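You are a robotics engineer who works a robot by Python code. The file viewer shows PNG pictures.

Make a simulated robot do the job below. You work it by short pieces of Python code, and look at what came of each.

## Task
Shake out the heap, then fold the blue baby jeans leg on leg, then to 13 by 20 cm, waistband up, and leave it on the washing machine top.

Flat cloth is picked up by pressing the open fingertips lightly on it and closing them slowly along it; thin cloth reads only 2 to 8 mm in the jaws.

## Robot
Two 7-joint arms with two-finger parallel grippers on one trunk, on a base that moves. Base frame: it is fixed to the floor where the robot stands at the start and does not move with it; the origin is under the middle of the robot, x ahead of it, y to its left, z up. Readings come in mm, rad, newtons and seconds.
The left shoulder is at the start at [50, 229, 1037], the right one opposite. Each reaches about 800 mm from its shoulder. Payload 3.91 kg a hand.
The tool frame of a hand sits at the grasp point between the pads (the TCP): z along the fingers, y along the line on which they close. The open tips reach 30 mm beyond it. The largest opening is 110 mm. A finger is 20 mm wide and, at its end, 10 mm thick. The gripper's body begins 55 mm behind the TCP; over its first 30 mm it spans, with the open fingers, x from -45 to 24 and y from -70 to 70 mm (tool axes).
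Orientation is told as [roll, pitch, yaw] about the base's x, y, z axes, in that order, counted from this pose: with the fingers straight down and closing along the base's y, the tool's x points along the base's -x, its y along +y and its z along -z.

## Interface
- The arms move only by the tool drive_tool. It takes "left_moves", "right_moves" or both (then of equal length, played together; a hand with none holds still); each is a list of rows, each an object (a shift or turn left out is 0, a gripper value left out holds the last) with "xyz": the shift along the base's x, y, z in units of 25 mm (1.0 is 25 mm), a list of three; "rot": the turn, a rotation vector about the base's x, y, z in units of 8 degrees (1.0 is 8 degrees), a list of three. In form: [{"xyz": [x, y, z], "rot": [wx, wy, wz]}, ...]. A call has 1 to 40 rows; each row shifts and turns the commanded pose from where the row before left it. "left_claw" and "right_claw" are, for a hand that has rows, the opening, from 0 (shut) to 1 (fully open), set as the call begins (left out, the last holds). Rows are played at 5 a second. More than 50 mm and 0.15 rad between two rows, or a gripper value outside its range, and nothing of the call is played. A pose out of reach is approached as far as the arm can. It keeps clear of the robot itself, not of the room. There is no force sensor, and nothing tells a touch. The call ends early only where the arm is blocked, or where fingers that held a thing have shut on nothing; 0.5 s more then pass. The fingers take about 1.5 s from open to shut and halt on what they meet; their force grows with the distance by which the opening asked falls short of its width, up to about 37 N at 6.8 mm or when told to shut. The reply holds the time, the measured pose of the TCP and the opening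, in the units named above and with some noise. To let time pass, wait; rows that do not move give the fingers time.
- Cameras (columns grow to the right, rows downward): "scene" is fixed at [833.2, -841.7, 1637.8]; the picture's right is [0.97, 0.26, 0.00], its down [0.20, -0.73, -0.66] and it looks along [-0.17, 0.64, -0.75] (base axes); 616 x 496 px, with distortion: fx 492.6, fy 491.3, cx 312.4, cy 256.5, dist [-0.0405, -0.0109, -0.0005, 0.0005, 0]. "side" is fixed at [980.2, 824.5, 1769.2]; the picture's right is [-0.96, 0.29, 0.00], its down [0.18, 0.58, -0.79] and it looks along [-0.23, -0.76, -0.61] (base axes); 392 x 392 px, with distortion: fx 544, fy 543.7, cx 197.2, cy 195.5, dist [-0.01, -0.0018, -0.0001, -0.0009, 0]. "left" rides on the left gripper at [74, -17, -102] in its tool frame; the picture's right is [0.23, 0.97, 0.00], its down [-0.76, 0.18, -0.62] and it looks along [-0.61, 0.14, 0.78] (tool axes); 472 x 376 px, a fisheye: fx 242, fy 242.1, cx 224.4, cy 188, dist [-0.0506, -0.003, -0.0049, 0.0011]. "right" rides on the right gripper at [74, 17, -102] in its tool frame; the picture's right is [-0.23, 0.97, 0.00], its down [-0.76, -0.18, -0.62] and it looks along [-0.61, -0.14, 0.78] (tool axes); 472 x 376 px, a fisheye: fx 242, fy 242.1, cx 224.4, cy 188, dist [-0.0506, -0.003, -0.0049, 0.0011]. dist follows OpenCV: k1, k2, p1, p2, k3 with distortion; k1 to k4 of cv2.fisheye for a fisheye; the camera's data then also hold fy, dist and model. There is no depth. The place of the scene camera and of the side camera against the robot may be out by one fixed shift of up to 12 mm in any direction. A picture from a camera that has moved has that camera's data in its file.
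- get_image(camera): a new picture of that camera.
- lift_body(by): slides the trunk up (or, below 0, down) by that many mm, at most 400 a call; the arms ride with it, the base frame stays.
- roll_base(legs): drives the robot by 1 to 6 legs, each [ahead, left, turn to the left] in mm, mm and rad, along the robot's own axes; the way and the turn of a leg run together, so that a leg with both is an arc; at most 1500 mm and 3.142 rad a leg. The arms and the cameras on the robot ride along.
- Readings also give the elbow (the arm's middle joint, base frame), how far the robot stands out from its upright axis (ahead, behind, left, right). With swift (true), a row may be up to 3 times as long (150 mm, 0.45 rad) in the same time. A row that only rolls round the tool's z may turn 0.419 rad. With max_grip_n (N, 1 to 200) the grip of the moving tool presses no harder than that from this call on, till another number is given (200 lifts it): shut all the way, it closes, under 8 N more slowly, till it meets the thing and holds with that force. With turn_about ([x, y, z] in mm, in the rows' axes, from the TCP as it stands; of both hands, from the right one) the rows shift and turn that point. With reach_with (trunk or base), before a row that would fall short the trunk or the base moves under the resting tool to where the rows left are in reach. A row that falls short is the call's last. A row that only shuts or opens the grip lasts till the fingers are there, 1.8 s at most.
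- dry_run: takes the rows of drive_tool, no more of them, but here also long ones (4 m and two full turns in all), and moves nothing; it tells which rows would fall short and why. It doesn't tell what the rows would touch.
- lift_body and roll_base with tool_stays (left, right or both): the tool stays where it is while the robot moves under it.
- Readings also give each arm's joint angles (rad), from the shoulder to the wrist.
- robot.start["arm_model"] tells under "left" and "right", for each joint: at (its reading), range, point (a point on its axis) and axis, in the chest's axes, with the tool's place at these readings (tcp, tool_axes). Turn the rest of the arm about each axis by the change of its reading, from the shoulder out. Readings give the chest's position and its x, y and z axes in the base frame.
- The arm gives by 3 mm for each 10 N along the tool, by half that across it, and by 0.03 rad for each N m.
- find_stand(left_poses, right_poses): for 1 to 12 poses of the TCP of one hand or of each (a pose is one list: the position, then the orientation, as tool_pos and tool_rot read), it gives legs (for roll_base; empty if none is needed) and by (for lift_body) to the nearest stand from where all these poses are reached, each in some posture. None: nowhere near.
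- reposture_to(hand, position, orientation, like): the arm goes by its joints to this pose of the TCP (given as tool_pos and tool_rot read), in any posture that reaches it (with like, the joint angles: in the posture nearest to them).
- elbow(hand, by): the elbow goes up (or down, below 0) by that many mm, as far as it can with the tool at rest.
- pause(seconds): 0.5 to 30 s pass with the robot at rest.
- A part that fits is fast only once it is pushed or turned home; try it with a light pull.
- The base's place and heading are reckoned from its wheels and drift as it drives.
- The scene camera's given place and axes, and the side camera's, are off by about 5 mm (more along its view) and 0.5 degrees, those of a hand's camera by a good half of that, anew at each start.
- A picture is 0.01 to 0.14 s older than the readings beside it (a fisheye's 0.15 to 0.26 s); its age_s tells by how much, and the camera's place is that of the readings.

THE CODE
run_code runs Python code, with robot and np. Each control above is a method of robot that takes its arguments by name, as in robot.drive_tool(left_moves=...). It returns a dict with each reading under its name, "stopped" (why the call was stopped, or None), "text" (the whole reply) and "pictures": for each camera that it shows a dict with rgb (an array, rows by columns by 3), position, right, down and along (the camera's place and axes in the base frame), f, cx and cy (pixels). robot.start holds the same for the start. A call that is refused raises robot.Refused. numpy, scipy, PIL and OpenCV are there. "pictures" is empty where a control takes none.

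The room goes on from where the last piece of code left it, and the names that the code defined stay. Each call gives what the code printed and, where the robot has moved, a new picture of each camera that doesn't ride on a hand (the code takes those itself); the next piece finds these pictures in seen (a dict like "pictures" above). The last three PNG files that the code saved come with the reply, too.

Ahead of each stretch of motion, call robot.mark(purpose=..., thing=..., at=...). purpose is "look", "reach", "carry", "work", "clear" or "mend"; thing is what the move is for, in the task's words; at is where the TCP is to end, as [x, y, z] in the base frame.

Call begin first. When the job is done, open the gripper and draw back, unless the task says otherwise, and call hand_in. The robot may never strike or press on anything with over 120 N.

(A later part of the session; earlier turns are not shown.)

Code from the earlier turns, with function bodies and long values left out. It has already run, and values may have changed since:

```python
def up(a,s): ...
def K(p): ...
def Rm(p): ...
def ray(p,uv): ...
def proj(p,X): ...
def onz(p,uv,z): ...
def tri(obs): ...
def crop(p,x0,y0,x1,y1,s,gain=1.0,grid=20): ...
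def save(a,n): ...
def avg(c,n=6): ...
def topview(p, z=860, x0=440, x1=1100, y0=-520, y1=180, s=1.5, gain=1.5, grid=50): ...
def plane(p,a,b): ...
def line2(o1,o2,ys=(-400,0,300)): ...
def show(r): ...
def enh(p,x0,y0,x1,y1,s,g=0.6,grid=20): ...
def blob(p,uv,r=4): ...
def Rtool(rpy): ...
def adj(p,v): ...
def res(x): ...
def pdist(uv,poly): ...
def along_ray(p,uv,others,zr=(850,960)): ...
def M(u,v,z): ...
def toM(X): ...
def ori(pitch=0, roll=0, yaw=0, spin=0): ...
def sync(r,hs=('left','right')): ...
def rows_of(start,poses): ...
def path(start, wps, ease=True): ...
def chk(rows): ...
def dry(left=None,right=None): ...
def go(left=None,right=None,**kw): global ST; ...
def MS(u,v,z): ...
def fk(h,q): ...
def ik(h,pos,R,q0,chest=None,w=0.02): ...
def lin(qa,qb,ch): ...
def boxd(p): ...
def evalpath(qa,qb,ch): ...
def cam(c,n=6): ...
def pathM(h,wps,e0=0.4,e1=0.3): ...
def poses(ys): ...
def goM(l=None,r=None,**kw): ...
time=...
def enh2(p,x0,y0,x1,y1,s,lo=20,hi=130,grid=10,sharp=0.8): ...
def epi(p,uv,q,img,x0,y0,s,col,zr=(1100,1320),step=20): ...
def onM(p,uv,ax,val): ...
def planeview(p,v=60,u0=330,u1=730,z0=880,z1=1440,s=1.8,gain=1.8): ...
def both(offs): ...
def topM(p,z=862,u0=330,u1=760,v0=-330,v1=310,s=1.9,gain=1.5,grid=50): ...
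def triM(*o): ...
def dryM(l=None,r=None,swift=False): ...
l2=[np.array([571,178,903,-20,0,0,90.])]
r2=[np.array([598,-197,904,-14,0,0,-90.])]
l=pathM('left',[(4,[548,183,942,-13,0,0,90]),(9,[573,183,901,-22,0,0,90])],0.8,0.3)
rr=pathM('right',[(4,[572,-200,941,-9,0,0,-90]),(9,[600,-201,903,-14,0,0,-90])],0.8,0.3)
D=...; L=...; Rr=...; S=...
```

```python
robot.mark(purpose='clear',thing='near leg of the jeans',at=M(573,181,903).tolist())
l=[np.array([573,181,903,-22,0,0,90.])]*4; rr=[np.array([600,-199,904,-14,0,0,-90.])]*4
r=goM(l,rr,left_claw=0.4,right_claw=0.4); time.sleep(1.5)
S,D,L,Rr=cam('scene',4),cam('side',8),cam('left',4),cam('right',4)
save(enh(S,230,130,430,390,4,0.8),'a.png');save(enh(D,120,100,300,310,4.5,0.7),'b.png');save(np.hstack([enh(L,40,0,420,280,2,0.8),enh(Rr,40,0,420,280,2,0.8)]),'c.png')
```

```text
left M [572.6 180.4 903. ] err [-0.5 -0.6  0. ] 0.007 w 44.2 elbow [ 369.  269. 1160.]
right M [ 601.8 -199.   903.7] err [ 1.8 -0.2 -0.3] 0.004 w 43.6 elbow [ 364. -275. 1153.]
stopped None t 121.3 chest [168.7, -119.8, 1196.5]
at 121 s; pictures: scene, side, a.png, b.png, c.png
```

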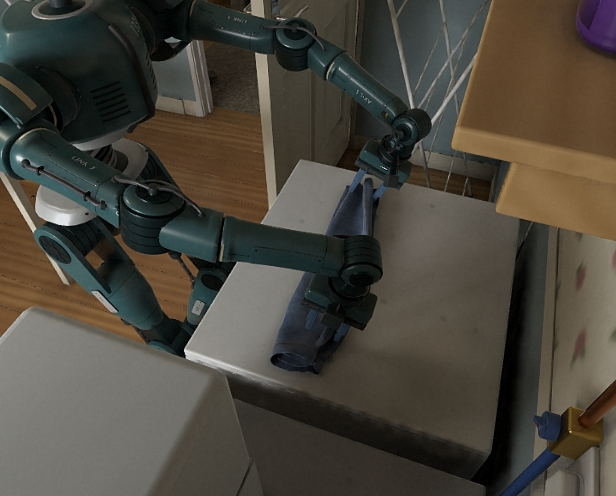

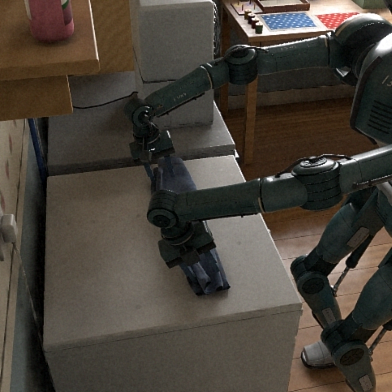

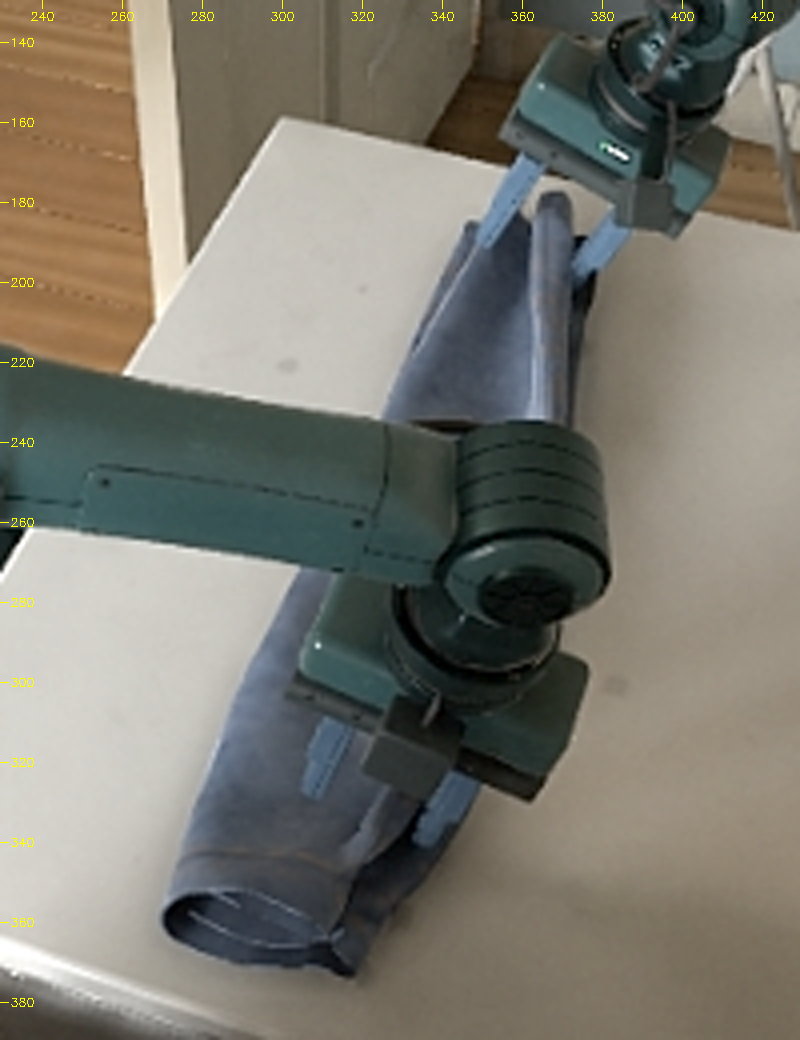

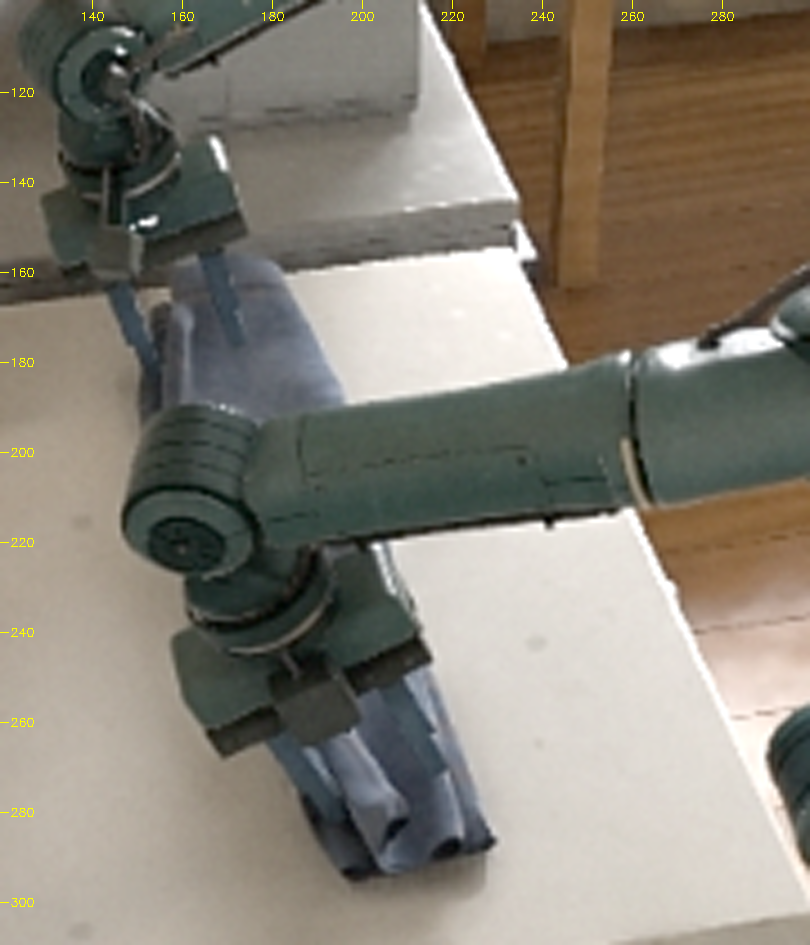

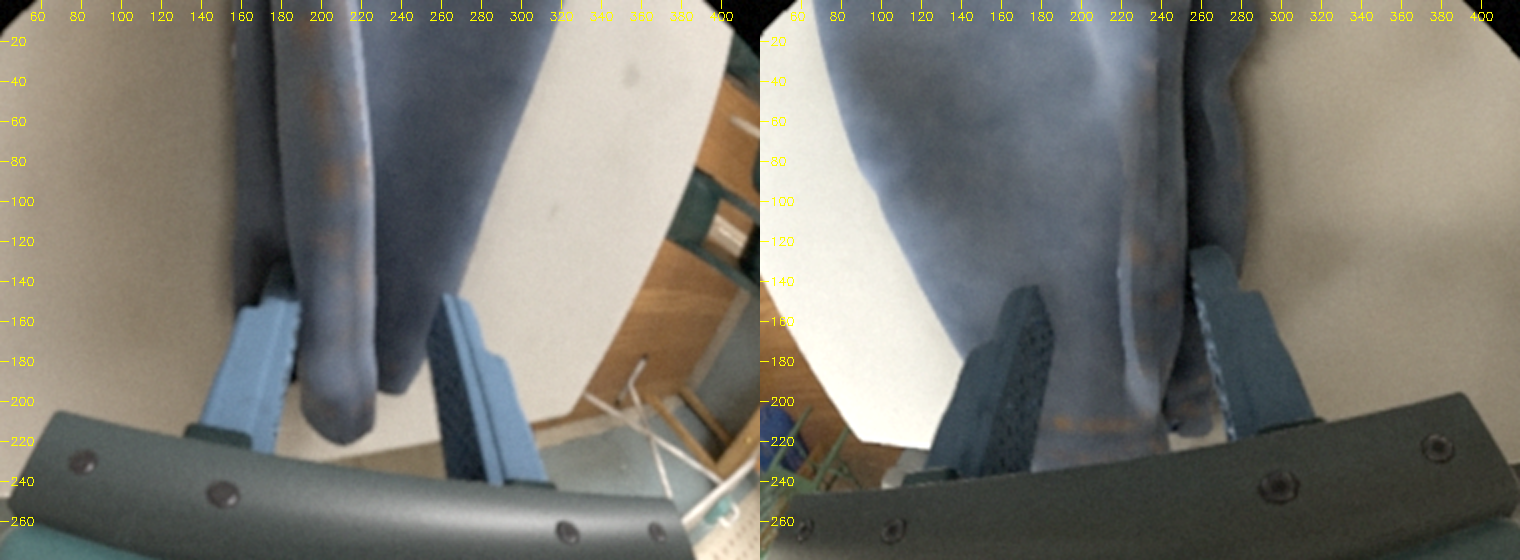

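```python
l=pathM('left',[(4,[585,183,945,-14,0,0,86]),(18,[550,225,1010,0,0,0,0])],0.6,0.5)
rr=pathM('right',[(4,[610,-201,945,-8,0,0,-86]),(18,[560,-262,1020,0,0,0,0])],0.6,0.5)
if dryM(l,rr):
    robot.mark(purpose='reach',thing='hems of the jeans',at=M(*l[-1][:3]).tolist())
    r=goM(l,rr,left_claw=0.55,right_claw=0.55); time.sleep(1.5)
    S,D,L,Rr=cam('scene',8),cam('side',14),cam('left',8),cam('right',8)
    save(np.vstack([topM(S,868,gain=1.7,u0=430,u1=700),topM(D,868,gain=1.9,u0=430,u1=700)]),'a.png')
    save(np.vstack([topM(L,868,gain=1.6,u0=430,u1=700),topM(Rr,868,gain=1.4,u0=430,u1=700)]),'b.png')
    save(np.hstack([enh(S,250,150,420,390,4,0.8),enh(D,130,130,250,310,5.34,0.7)[:960]]),'c.png')
```

```text
left 12.5 0.136
right 11.8 0.135
every row is in reach
left M [ 549.1  225.1 1010.5] err [-0.9  0.1  0.5] 0.003 w 60.1 elbow [ 317.  410. 1246.]
right M [ 561.4 -262.1 1020.3] err [ 1.4 -0.2  0.3] 0.004 w 60.7 elbow [ 303. -414. 1221.]
stopped None t 125.3 chest [168.6, -119.8, 1197.3]
at 125 s; pictures: scene, side, a.png, b.png, c.png
```

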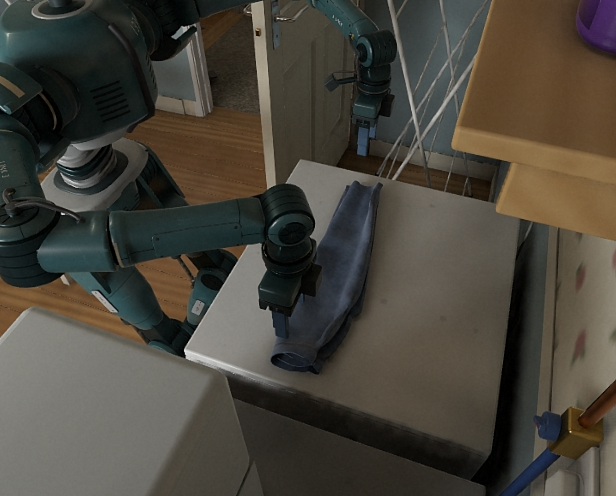

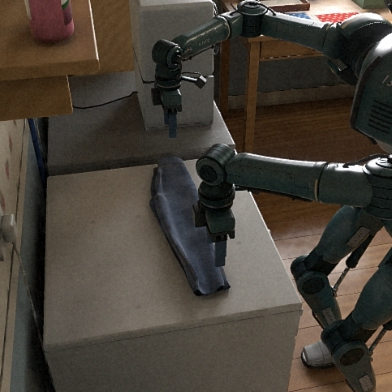

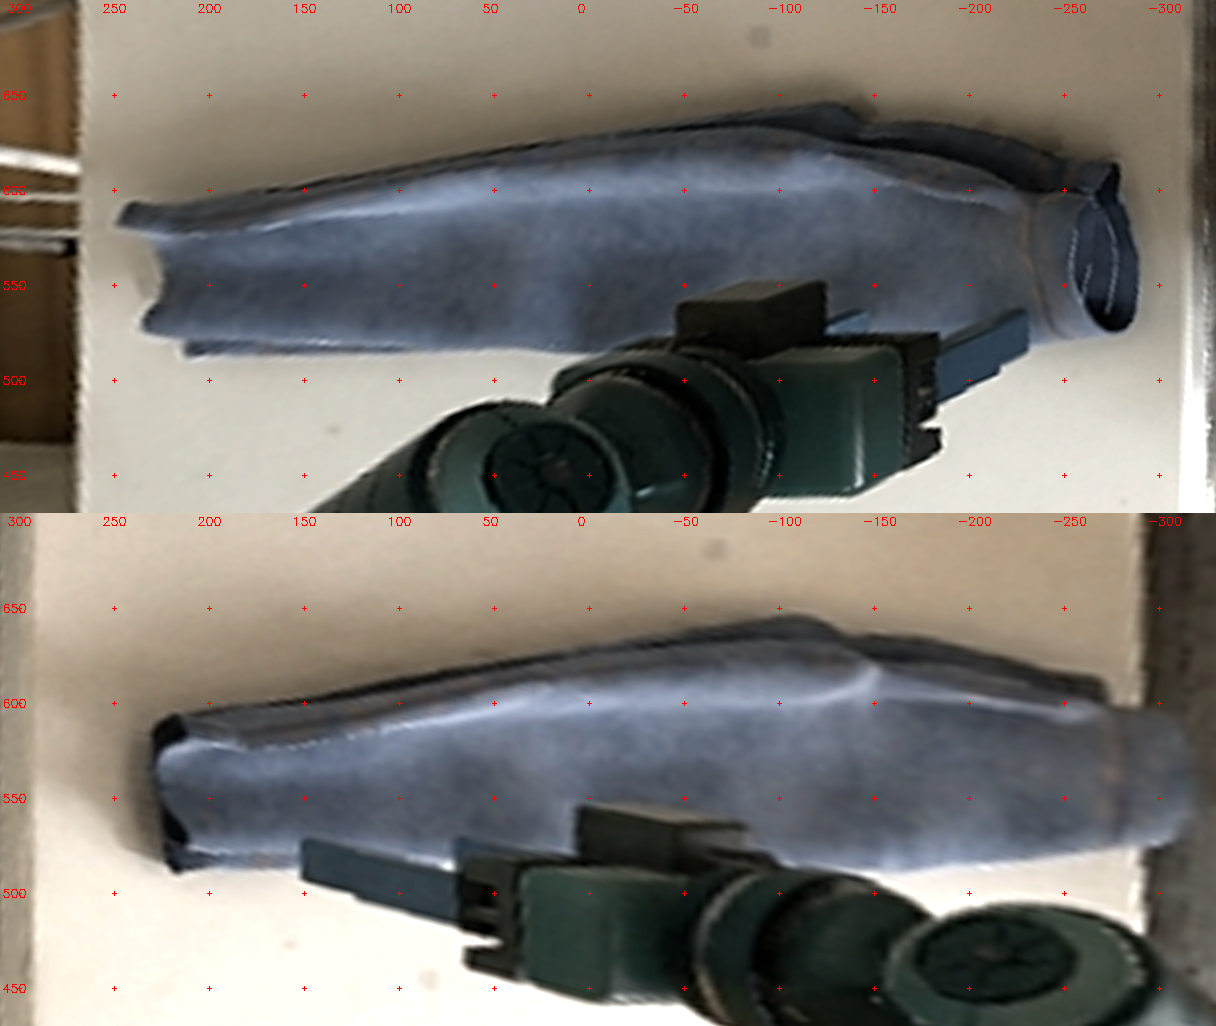

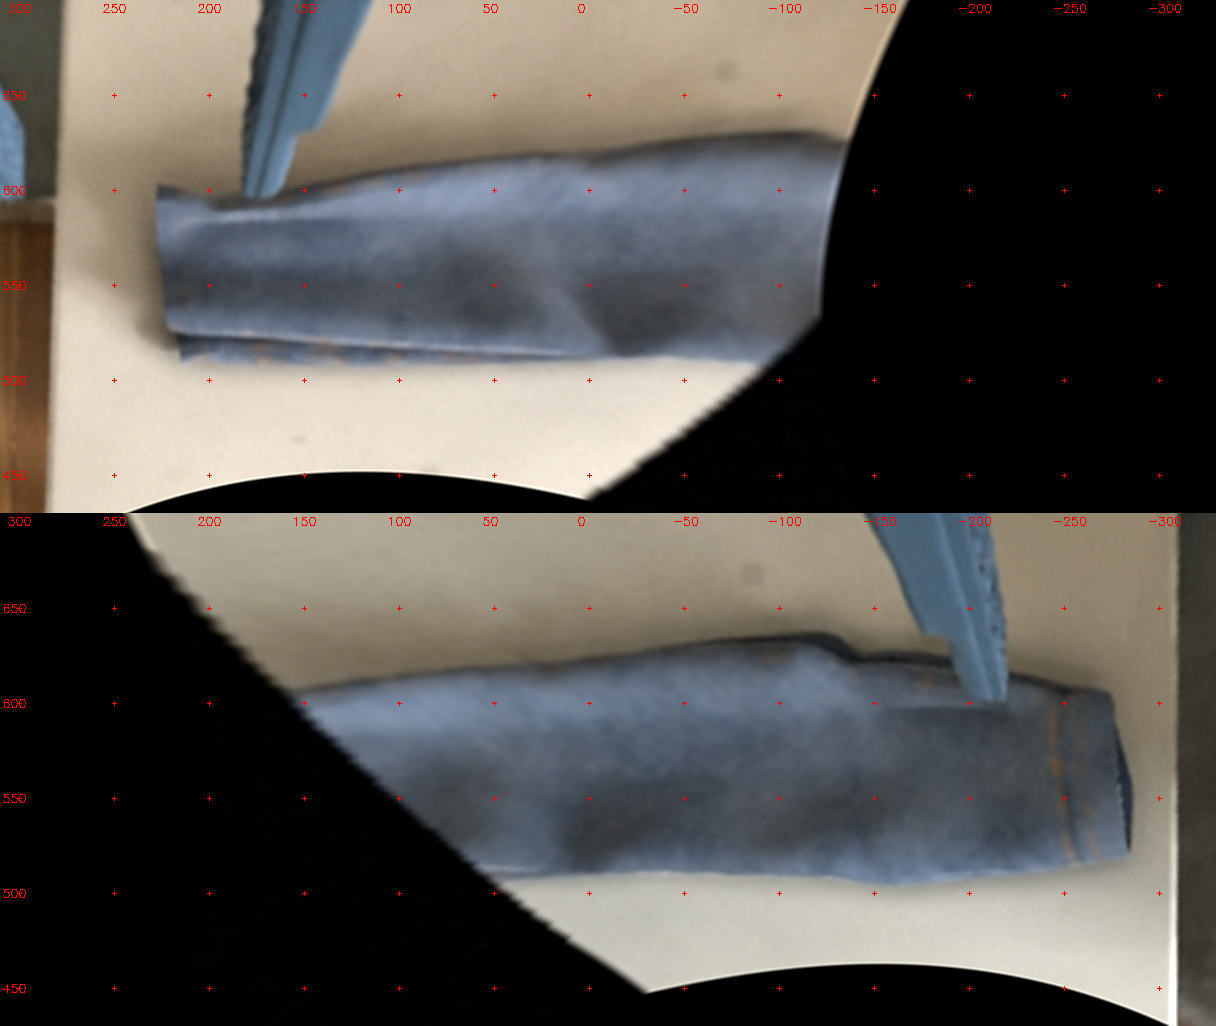

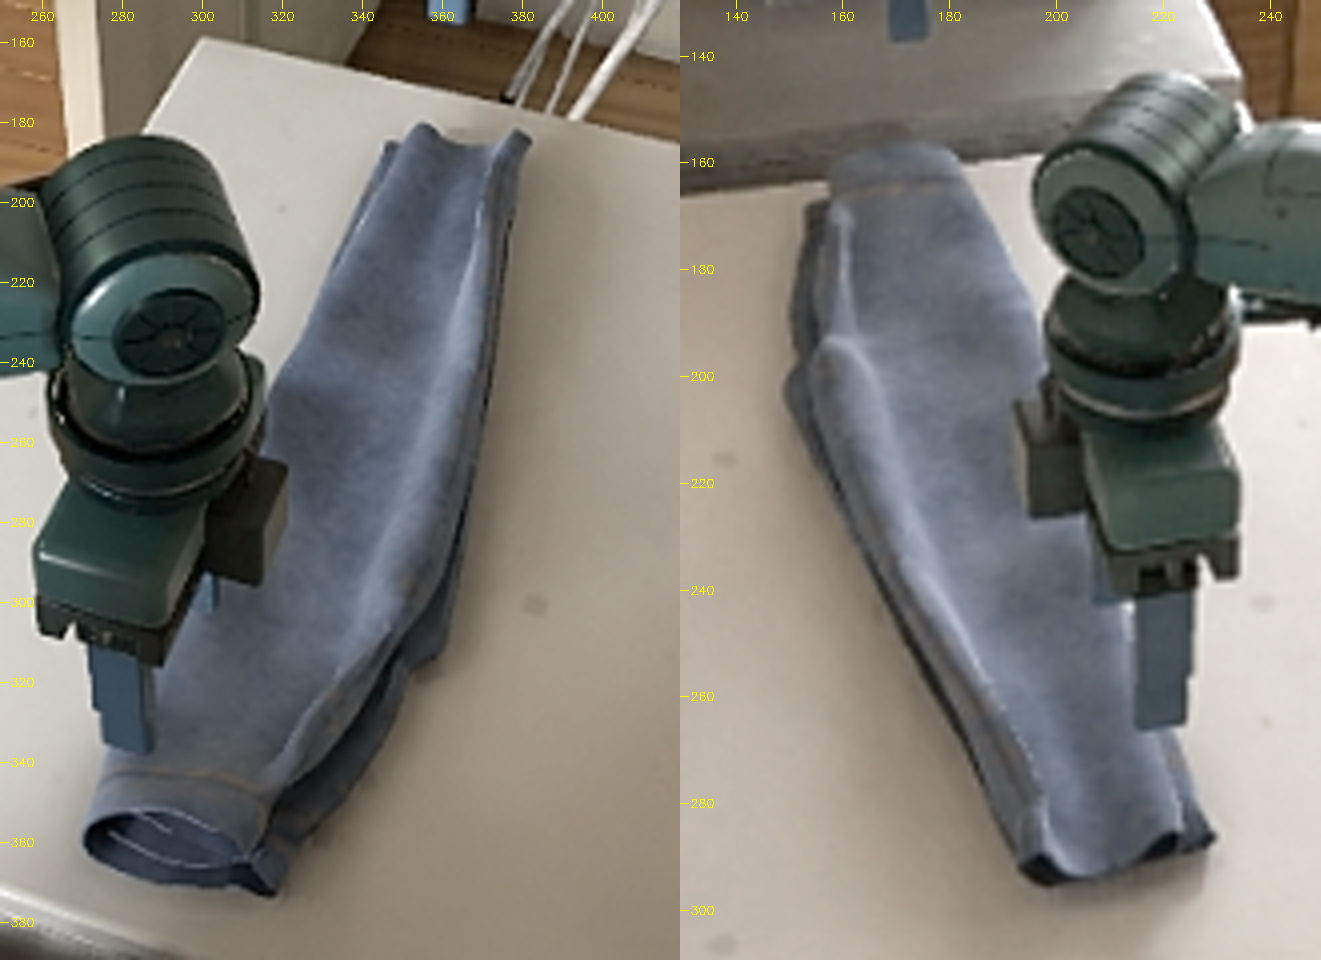

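```python
l=pathM('left',[(6,[555,214,925,0,-5,0,0]),(10,[555,206,885,0,-6,0,0])],0.5,0.15)
if dryM(l,None):
    robot.mark(purpose='reach',thing='hems of the jeans',at=M(*l[-1][:3]).tolist())
    r=goM(l,None,left_claw=0.52)
    L,D=cam('left',4),cam('side',8);save(np.hstack([enh(L,90,30,370,250,3,0.8),enh(D,160,220,270,330,6,0.7)]),'c.png')
```

```text
left 16.5 0.018
every row is in reach
left M [553.5 205.6 886.4] err [-1.5 -0.3  1.4] 0.005 w 57.1 elbow [ 329.  397. 1178.]
stopped None t 127.8 chest [168.6, -119.7, 1197.3]
at 128 s; pictures: scene, side, c.png
```

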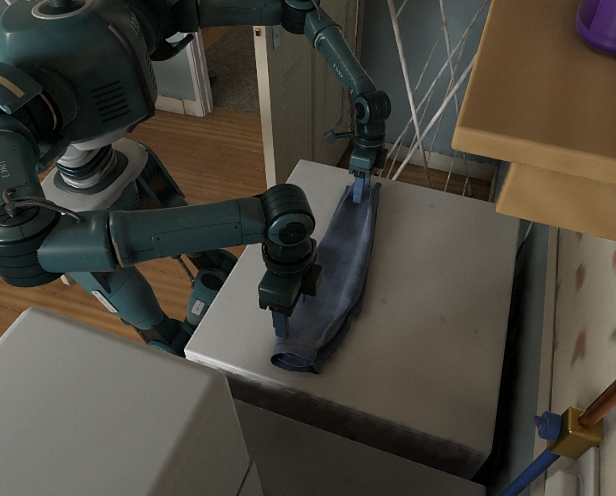

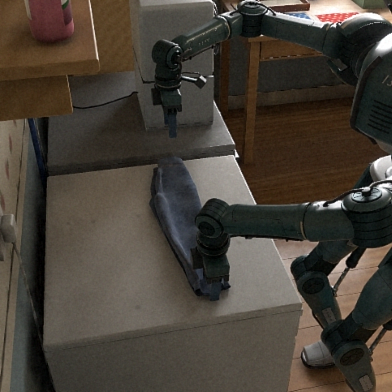

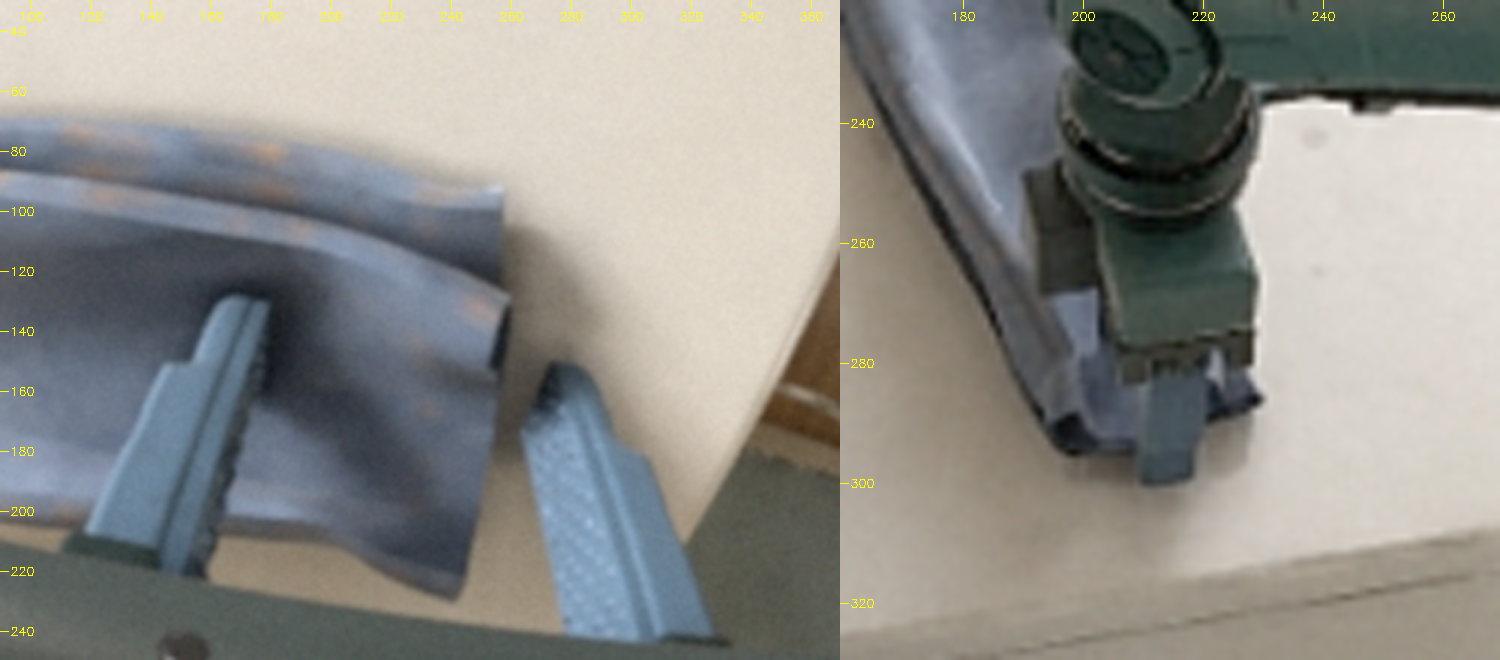

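```python
l=[np.array([555,v,z,0,-6,0,0.]) for v,z in ((199,884.5),(192,884.5),(186,885),(183,885),(183,885))]
r=goM(l,None,left_claw=0.0)
if r['left_gripper_width']>3:
    robot.mark(purpose='work',thing='fold the hems in',at=M(553,58,912).tolist())
    l=pathM('left',[(4,[555,172,925,0,-8,0,0]),(8,[554,140,958,0,-2,0,0])],0.4,0.7)
    if dryM(l,None): r=goM(l,None)
L,D,S=cam('left',4),cam('side',8),cam('scene',4);save(np.hstack([enh(L,60,10,370,250,3,0.8),enh(D,160,200,270,320,6,0.7)]),'c.png');save(enh(S,290,110,420,260,5,0.8),'a.png')
```

```text
left M [554.  182.2 887.5] err [-1.1 -0.7  2.5] 0.006 w 7.9 elbow [ 336.  383. 1180.]
stopped None t 129.3 chest [168.4, -119.7, 1197.7]
left 12.4 0.034
every row is in reach
left M [552.6 140.  959.1] err [-1.4  0.1  1.1] 0.0 w 7.9 elbow [ 348.  356. 1218.]
stopped None t 131.4 chest [168.9, -119.7, 1197.7]
at 131 s; pictures: scene, side, c.png, a.png
```

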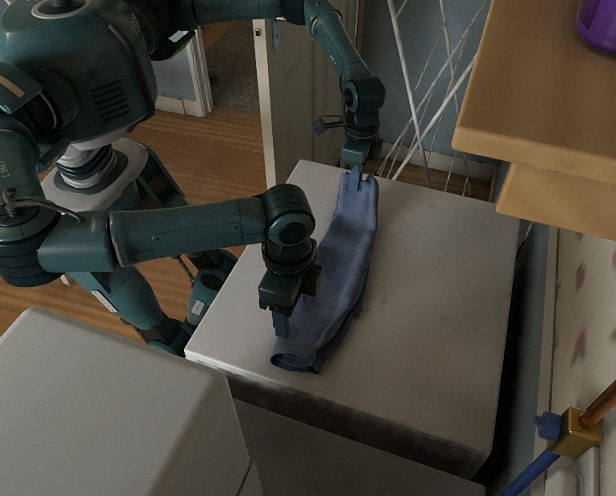

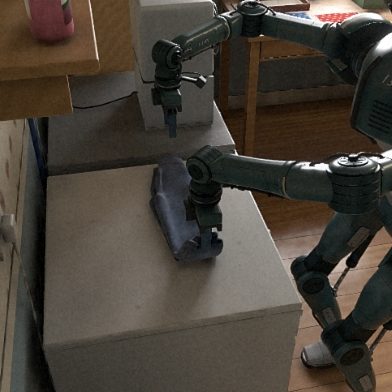

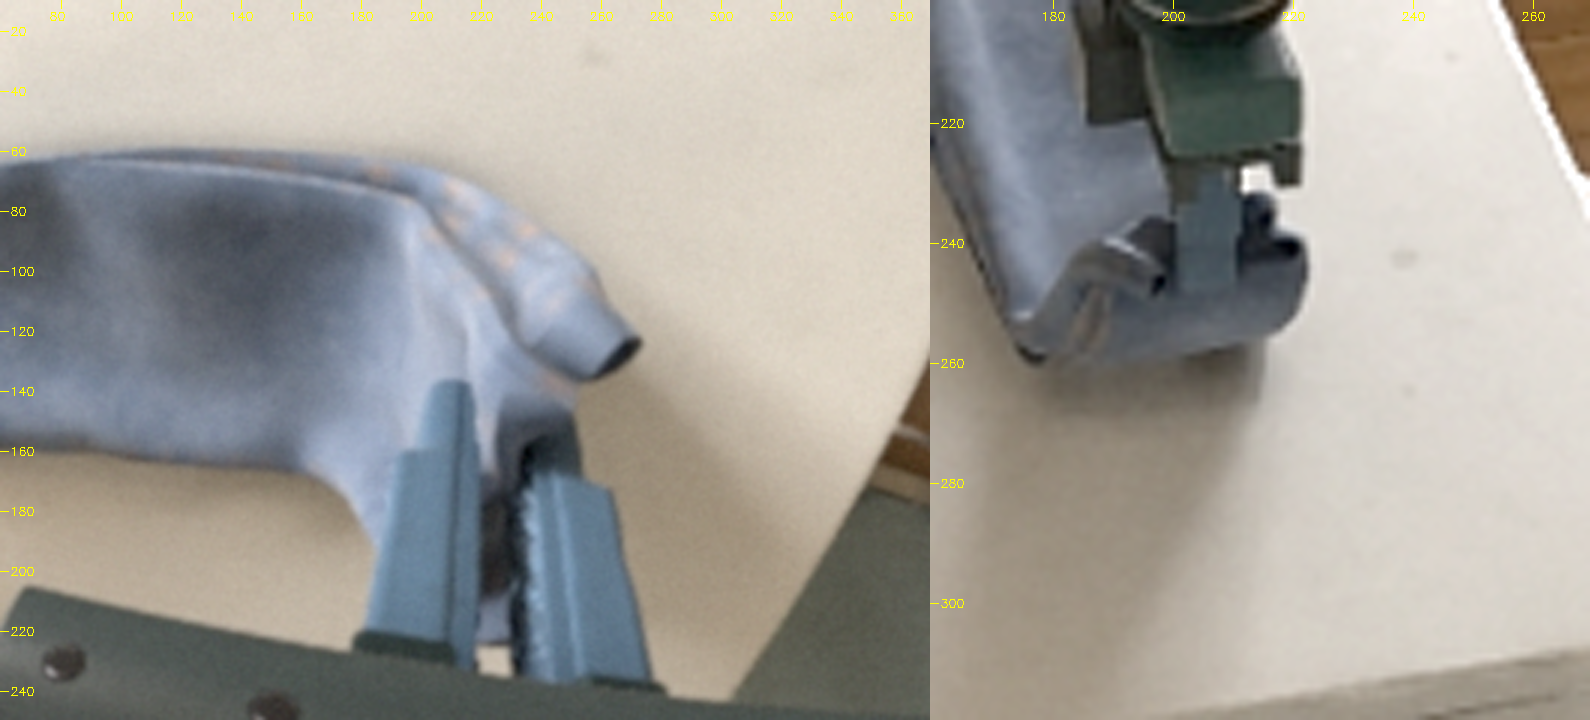

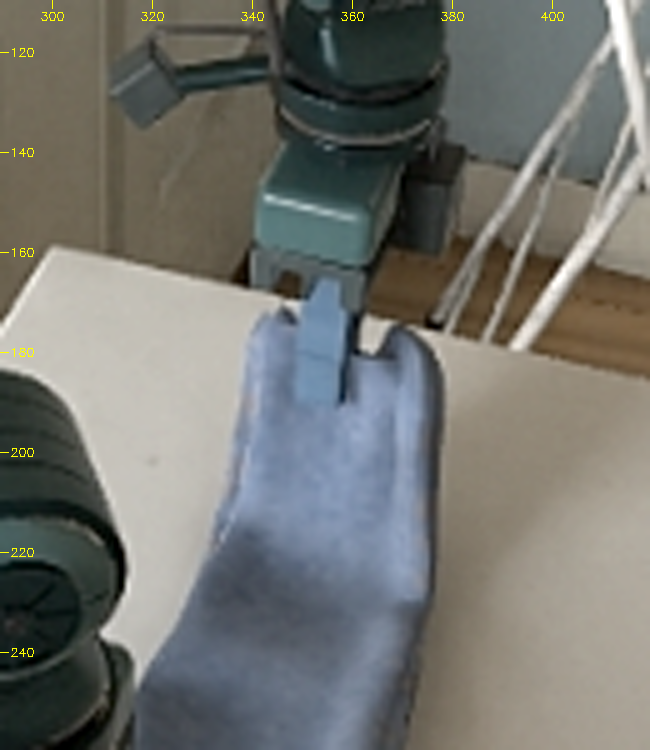

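```python
l=pathM('left',[(4,[554,92,966,0,10,0,0]),(8,[554,55,940,0,21,0,0]),(11,[554,38,908,0,26,0,0])],0.8,0.3)
if dryM(l,None): r=goM(l,None)
L,D,S=cam('left',6),cam('side',8),cam('scene',4);save(np.hstack([enh(L,60,10,400,250,3,0.8),enh(D,140,180,250,300,6,0.7)]),'c.png');save(topM(L,875,gain=1.6,u0=430,u1=700),'a.png')
```

```text
left 14.3 0.055
every row is in reach
left M [552.2  37.7 908.3] err [-1.8 -0.2  0.3] 0.006 w 7.3 elbow [ 363.  166. 1179.]
stopped None t 134.1 chest [168.8, -119.8, 1197.7]
at 134 s; pictures: scene, side, c.png, a.png
```

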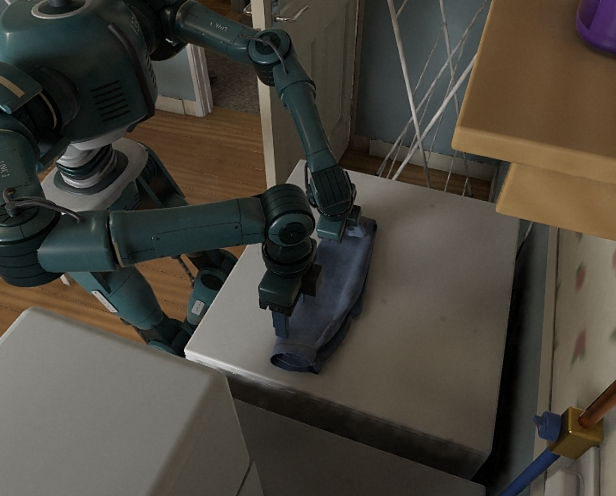

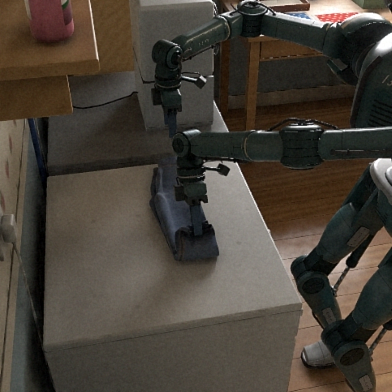

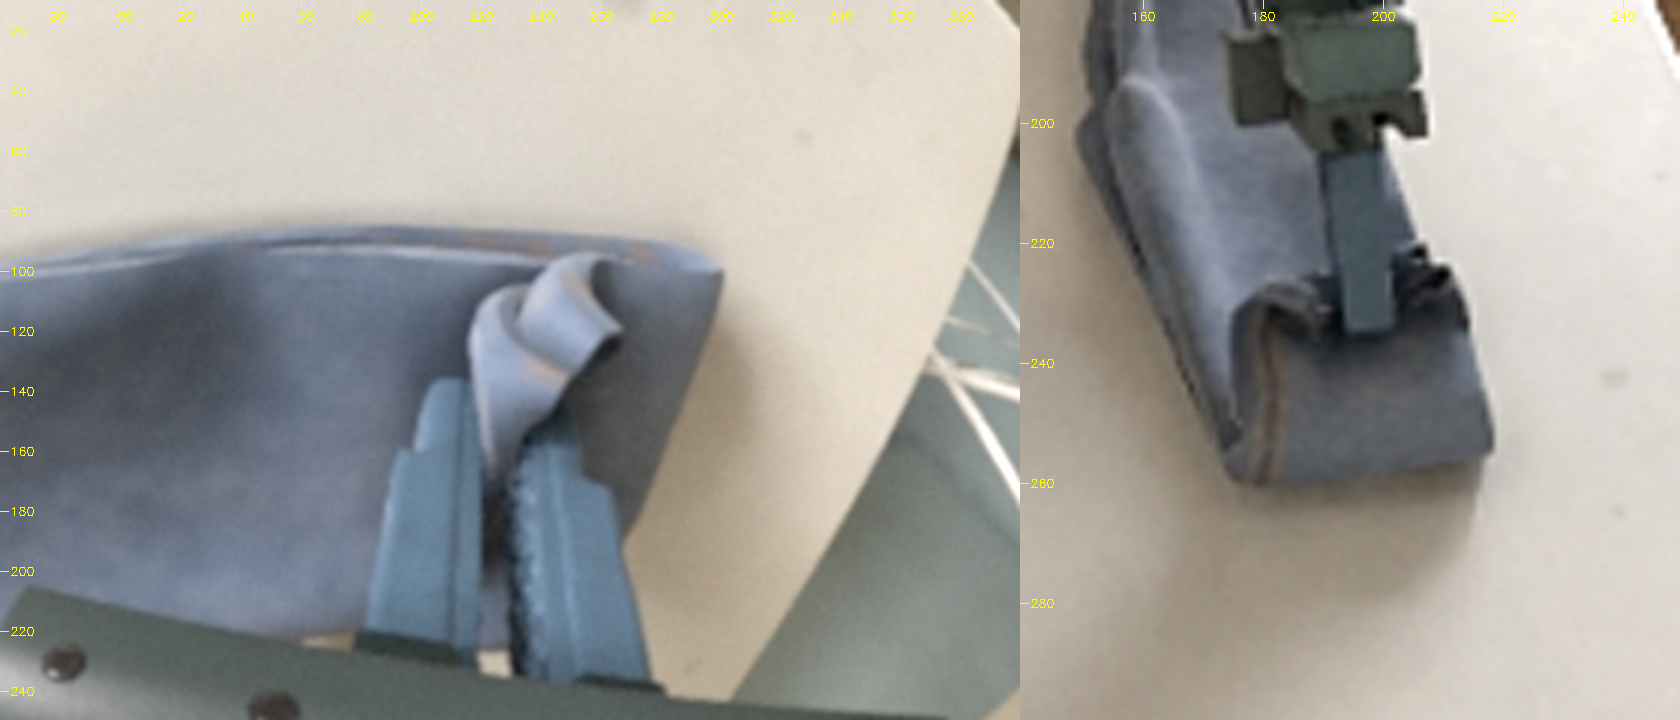

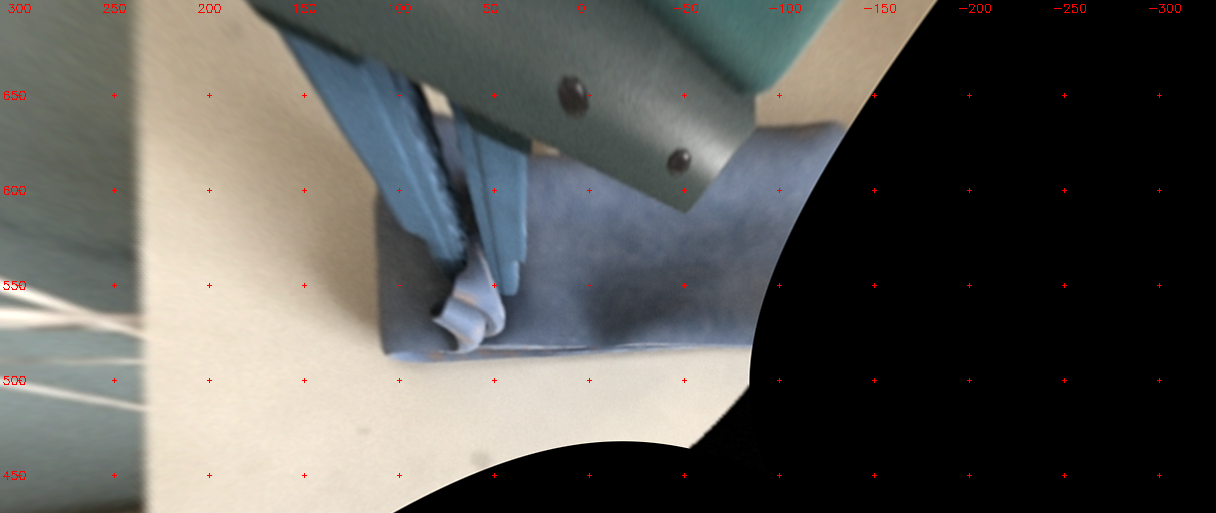

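```python
l=pathM('left',[(7,[554,20,899,0,0,0,0])],1.0,0.5)
rr=pathM('right',[(7,[562,-268,960,0,5,0,0])],0.5,0.5)
if dryM(l,rr):
    r=goM(l,rr,left_claw=0.7,right_claw=0.62); time.sleep(1.5)
L,D,S,Rr=cam('left',6),cam('side',8),cam('scene',4),cam('right',6);save(np.hstack([enh(L,60,10,400,250,3,0.8),enh(D,140,180,250,300,6,0.7)]),'c.png');save(np.vstack([topM(L,875,gain=1.6,u0=430,u1=700),topM(Rr,875,gain=1.4,u0=430,u1=700)]),'a.png'); save(enh(Rr,60,10,400,250,3,0.8),'b.png')
```

```text
left 3.3 0.075
right 10.7 0.016
every row is in reach
left M [552.9  19.9 900. ] err [-1.1 -0.   1. ] 0.004 w 76.9 elbow [ 372.  242. 1181.]
right M [ 563.8 -267.7  960.1] err [1.8 0.1 0.1] 0.007 w 68.6 elbow [ 300. -419. 1192.]
stopped None t 135.9 chest [168.7, -119.7, 1199.5]
at 136 s; pictures: scene, side, c.png, a.png, b.png
```

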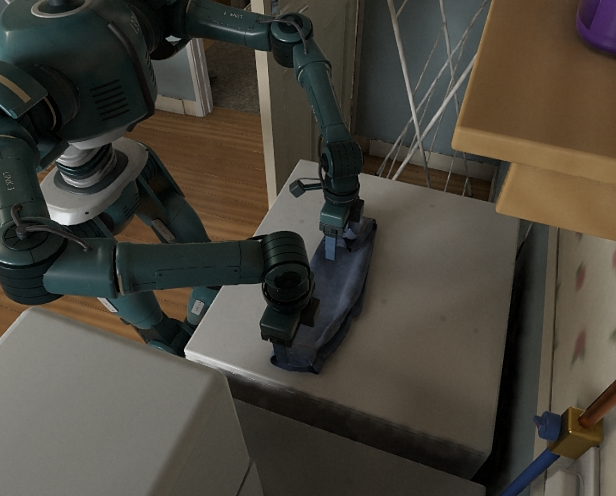

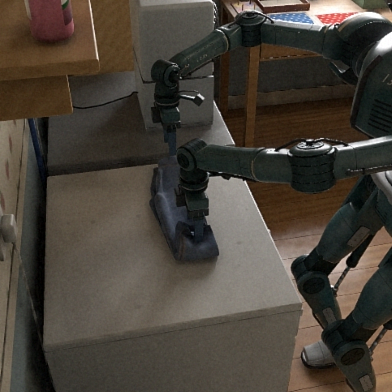

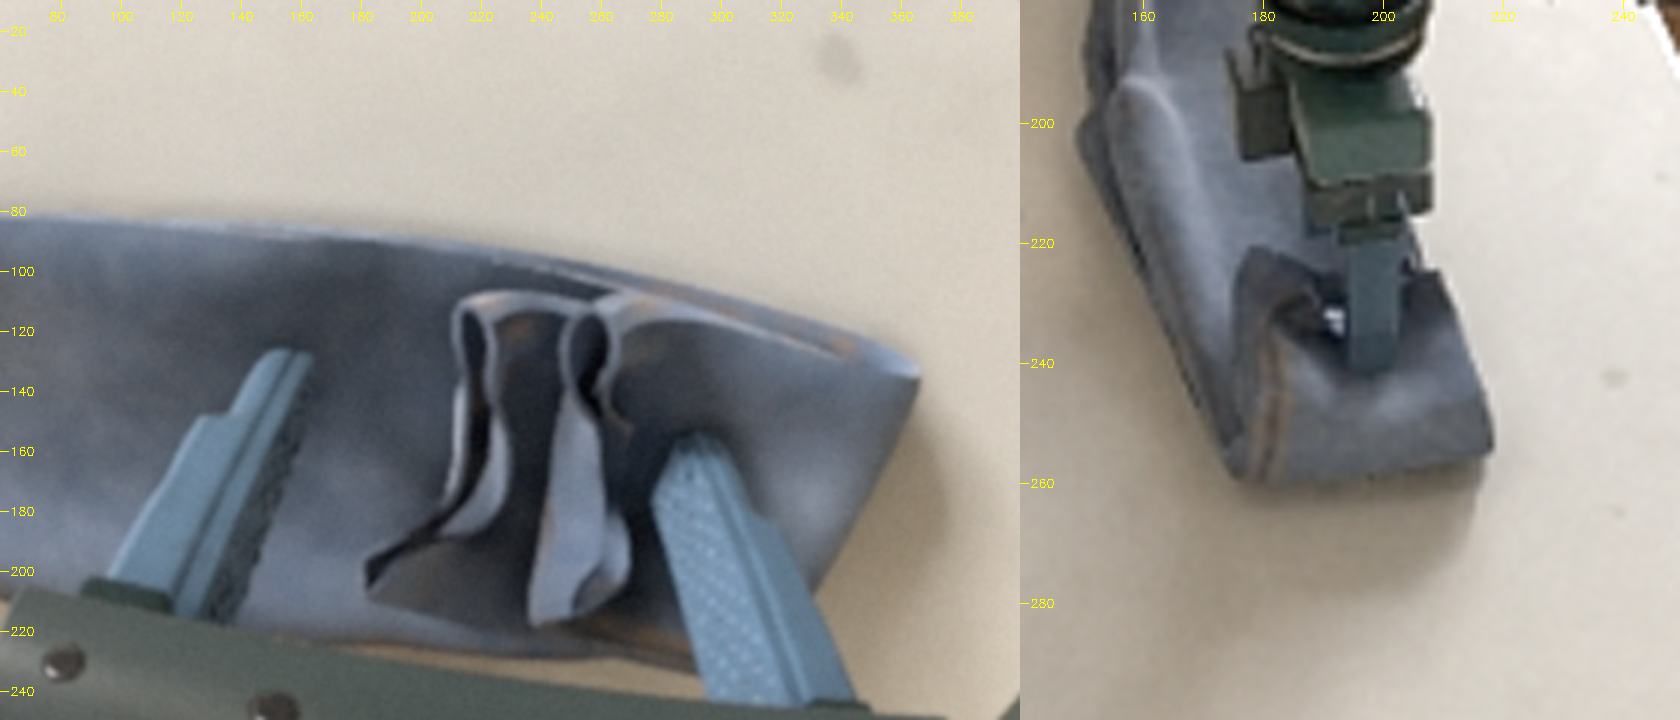

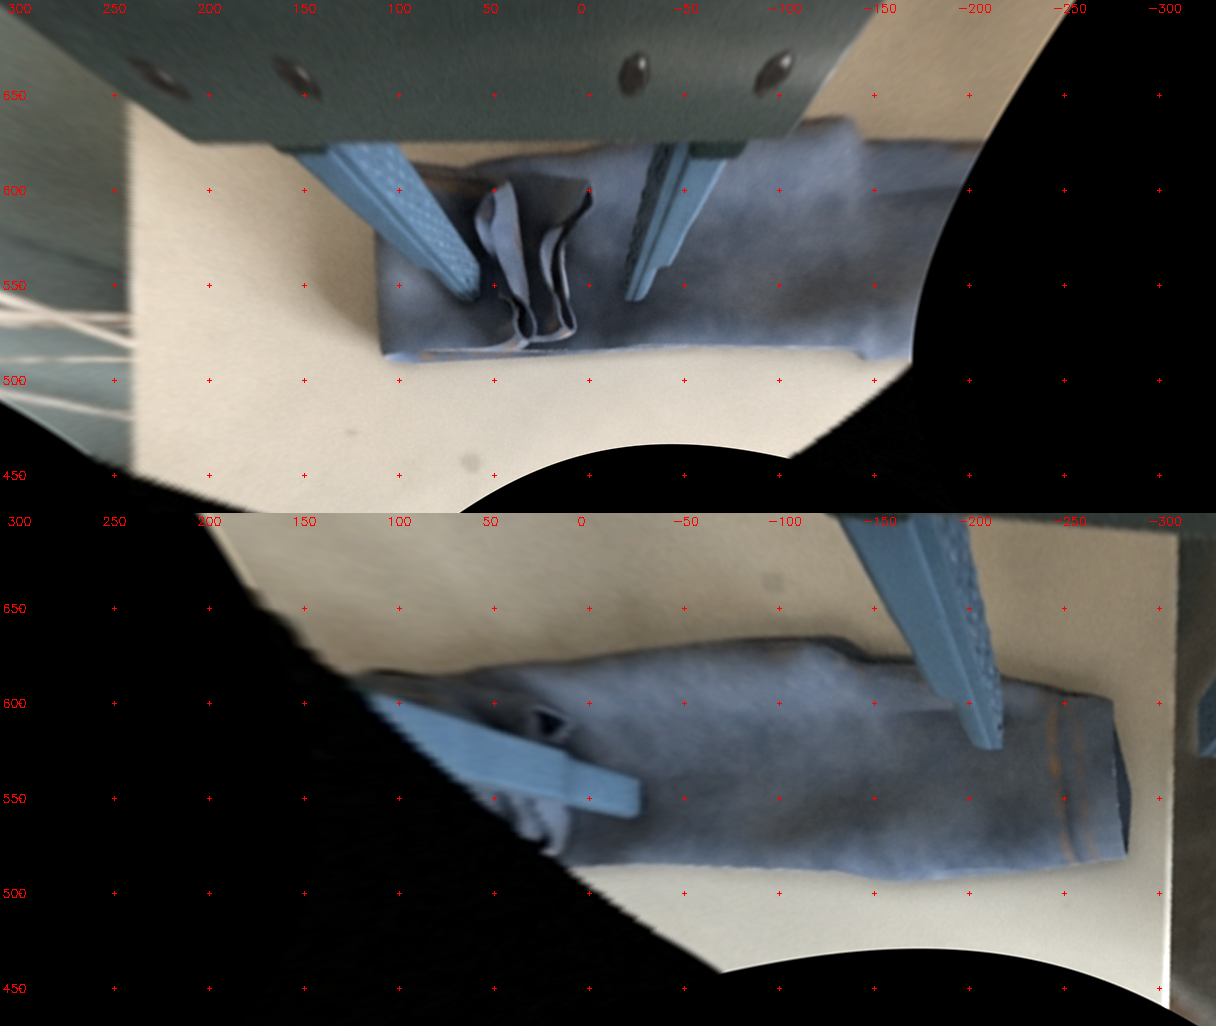

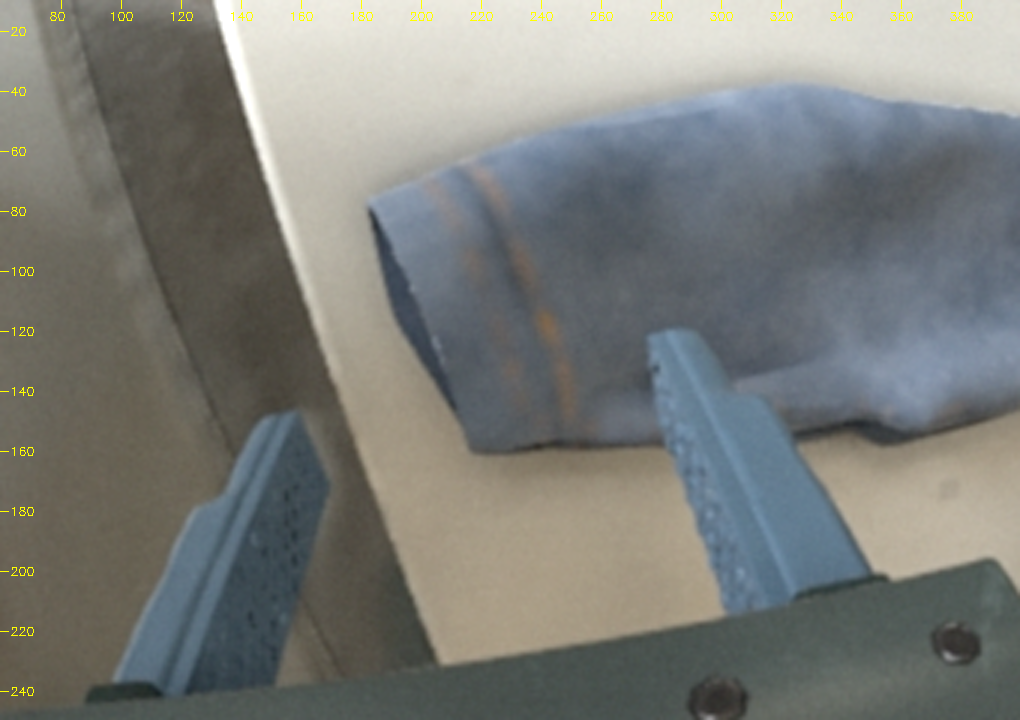

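```python
l=pathM('left',[(3,[554,14,909,0,-12,0,0]),(11,[554,-36,907,0,-14,0,0])],0.6,0.3)
rr=pathM('right',[(5,[560,-264,905,0,6,0,0]),(9,[560,-263,885.5,0,6,0,0]),(11,[560,-263,885.5,0,6,0,0])],0.5,0.2)
if dryM(l,rr):
    robot.mark(purpose='work',thing='stroke the hems flat',at=M(*l[-1][:3]).tolist())
    r=goM(l,rr,right_claw=0.52); time.sleep(1)
L,D,S,Rr=cam('left',6),cam('side',8),cam('scene',4),cam('right',6);save(np.hstack([enh(L,100,10,440,250,3,0.8),enh(D,140,160,250,280,6,0.7)]),'c.png');save(topM(L,875,gain=1.6,u0=430,u1=700),'a.png'); save(enh(Rr,60,10,400,250,3,0.8),'b.png')
```

```text
left 7.9 0.087
right 13.0 0.005
every row is in reach
left M [553.2 -36.6 908.1] err [-0.8 -0.5  1.1] 0.003 w 76.9 elbow [ 370.  237. 1165.]
right M [ 561.9 -262.6  886.3] err [1.9 0.3 0.8] 0.005 w 57.8 elbow [ 303. -411. 1158.]
stopped None t 138.6 chest [168.4, -119.6, 1199.5]
at 139 s; pictures: scene, side, c.png, a.png, b.png
```

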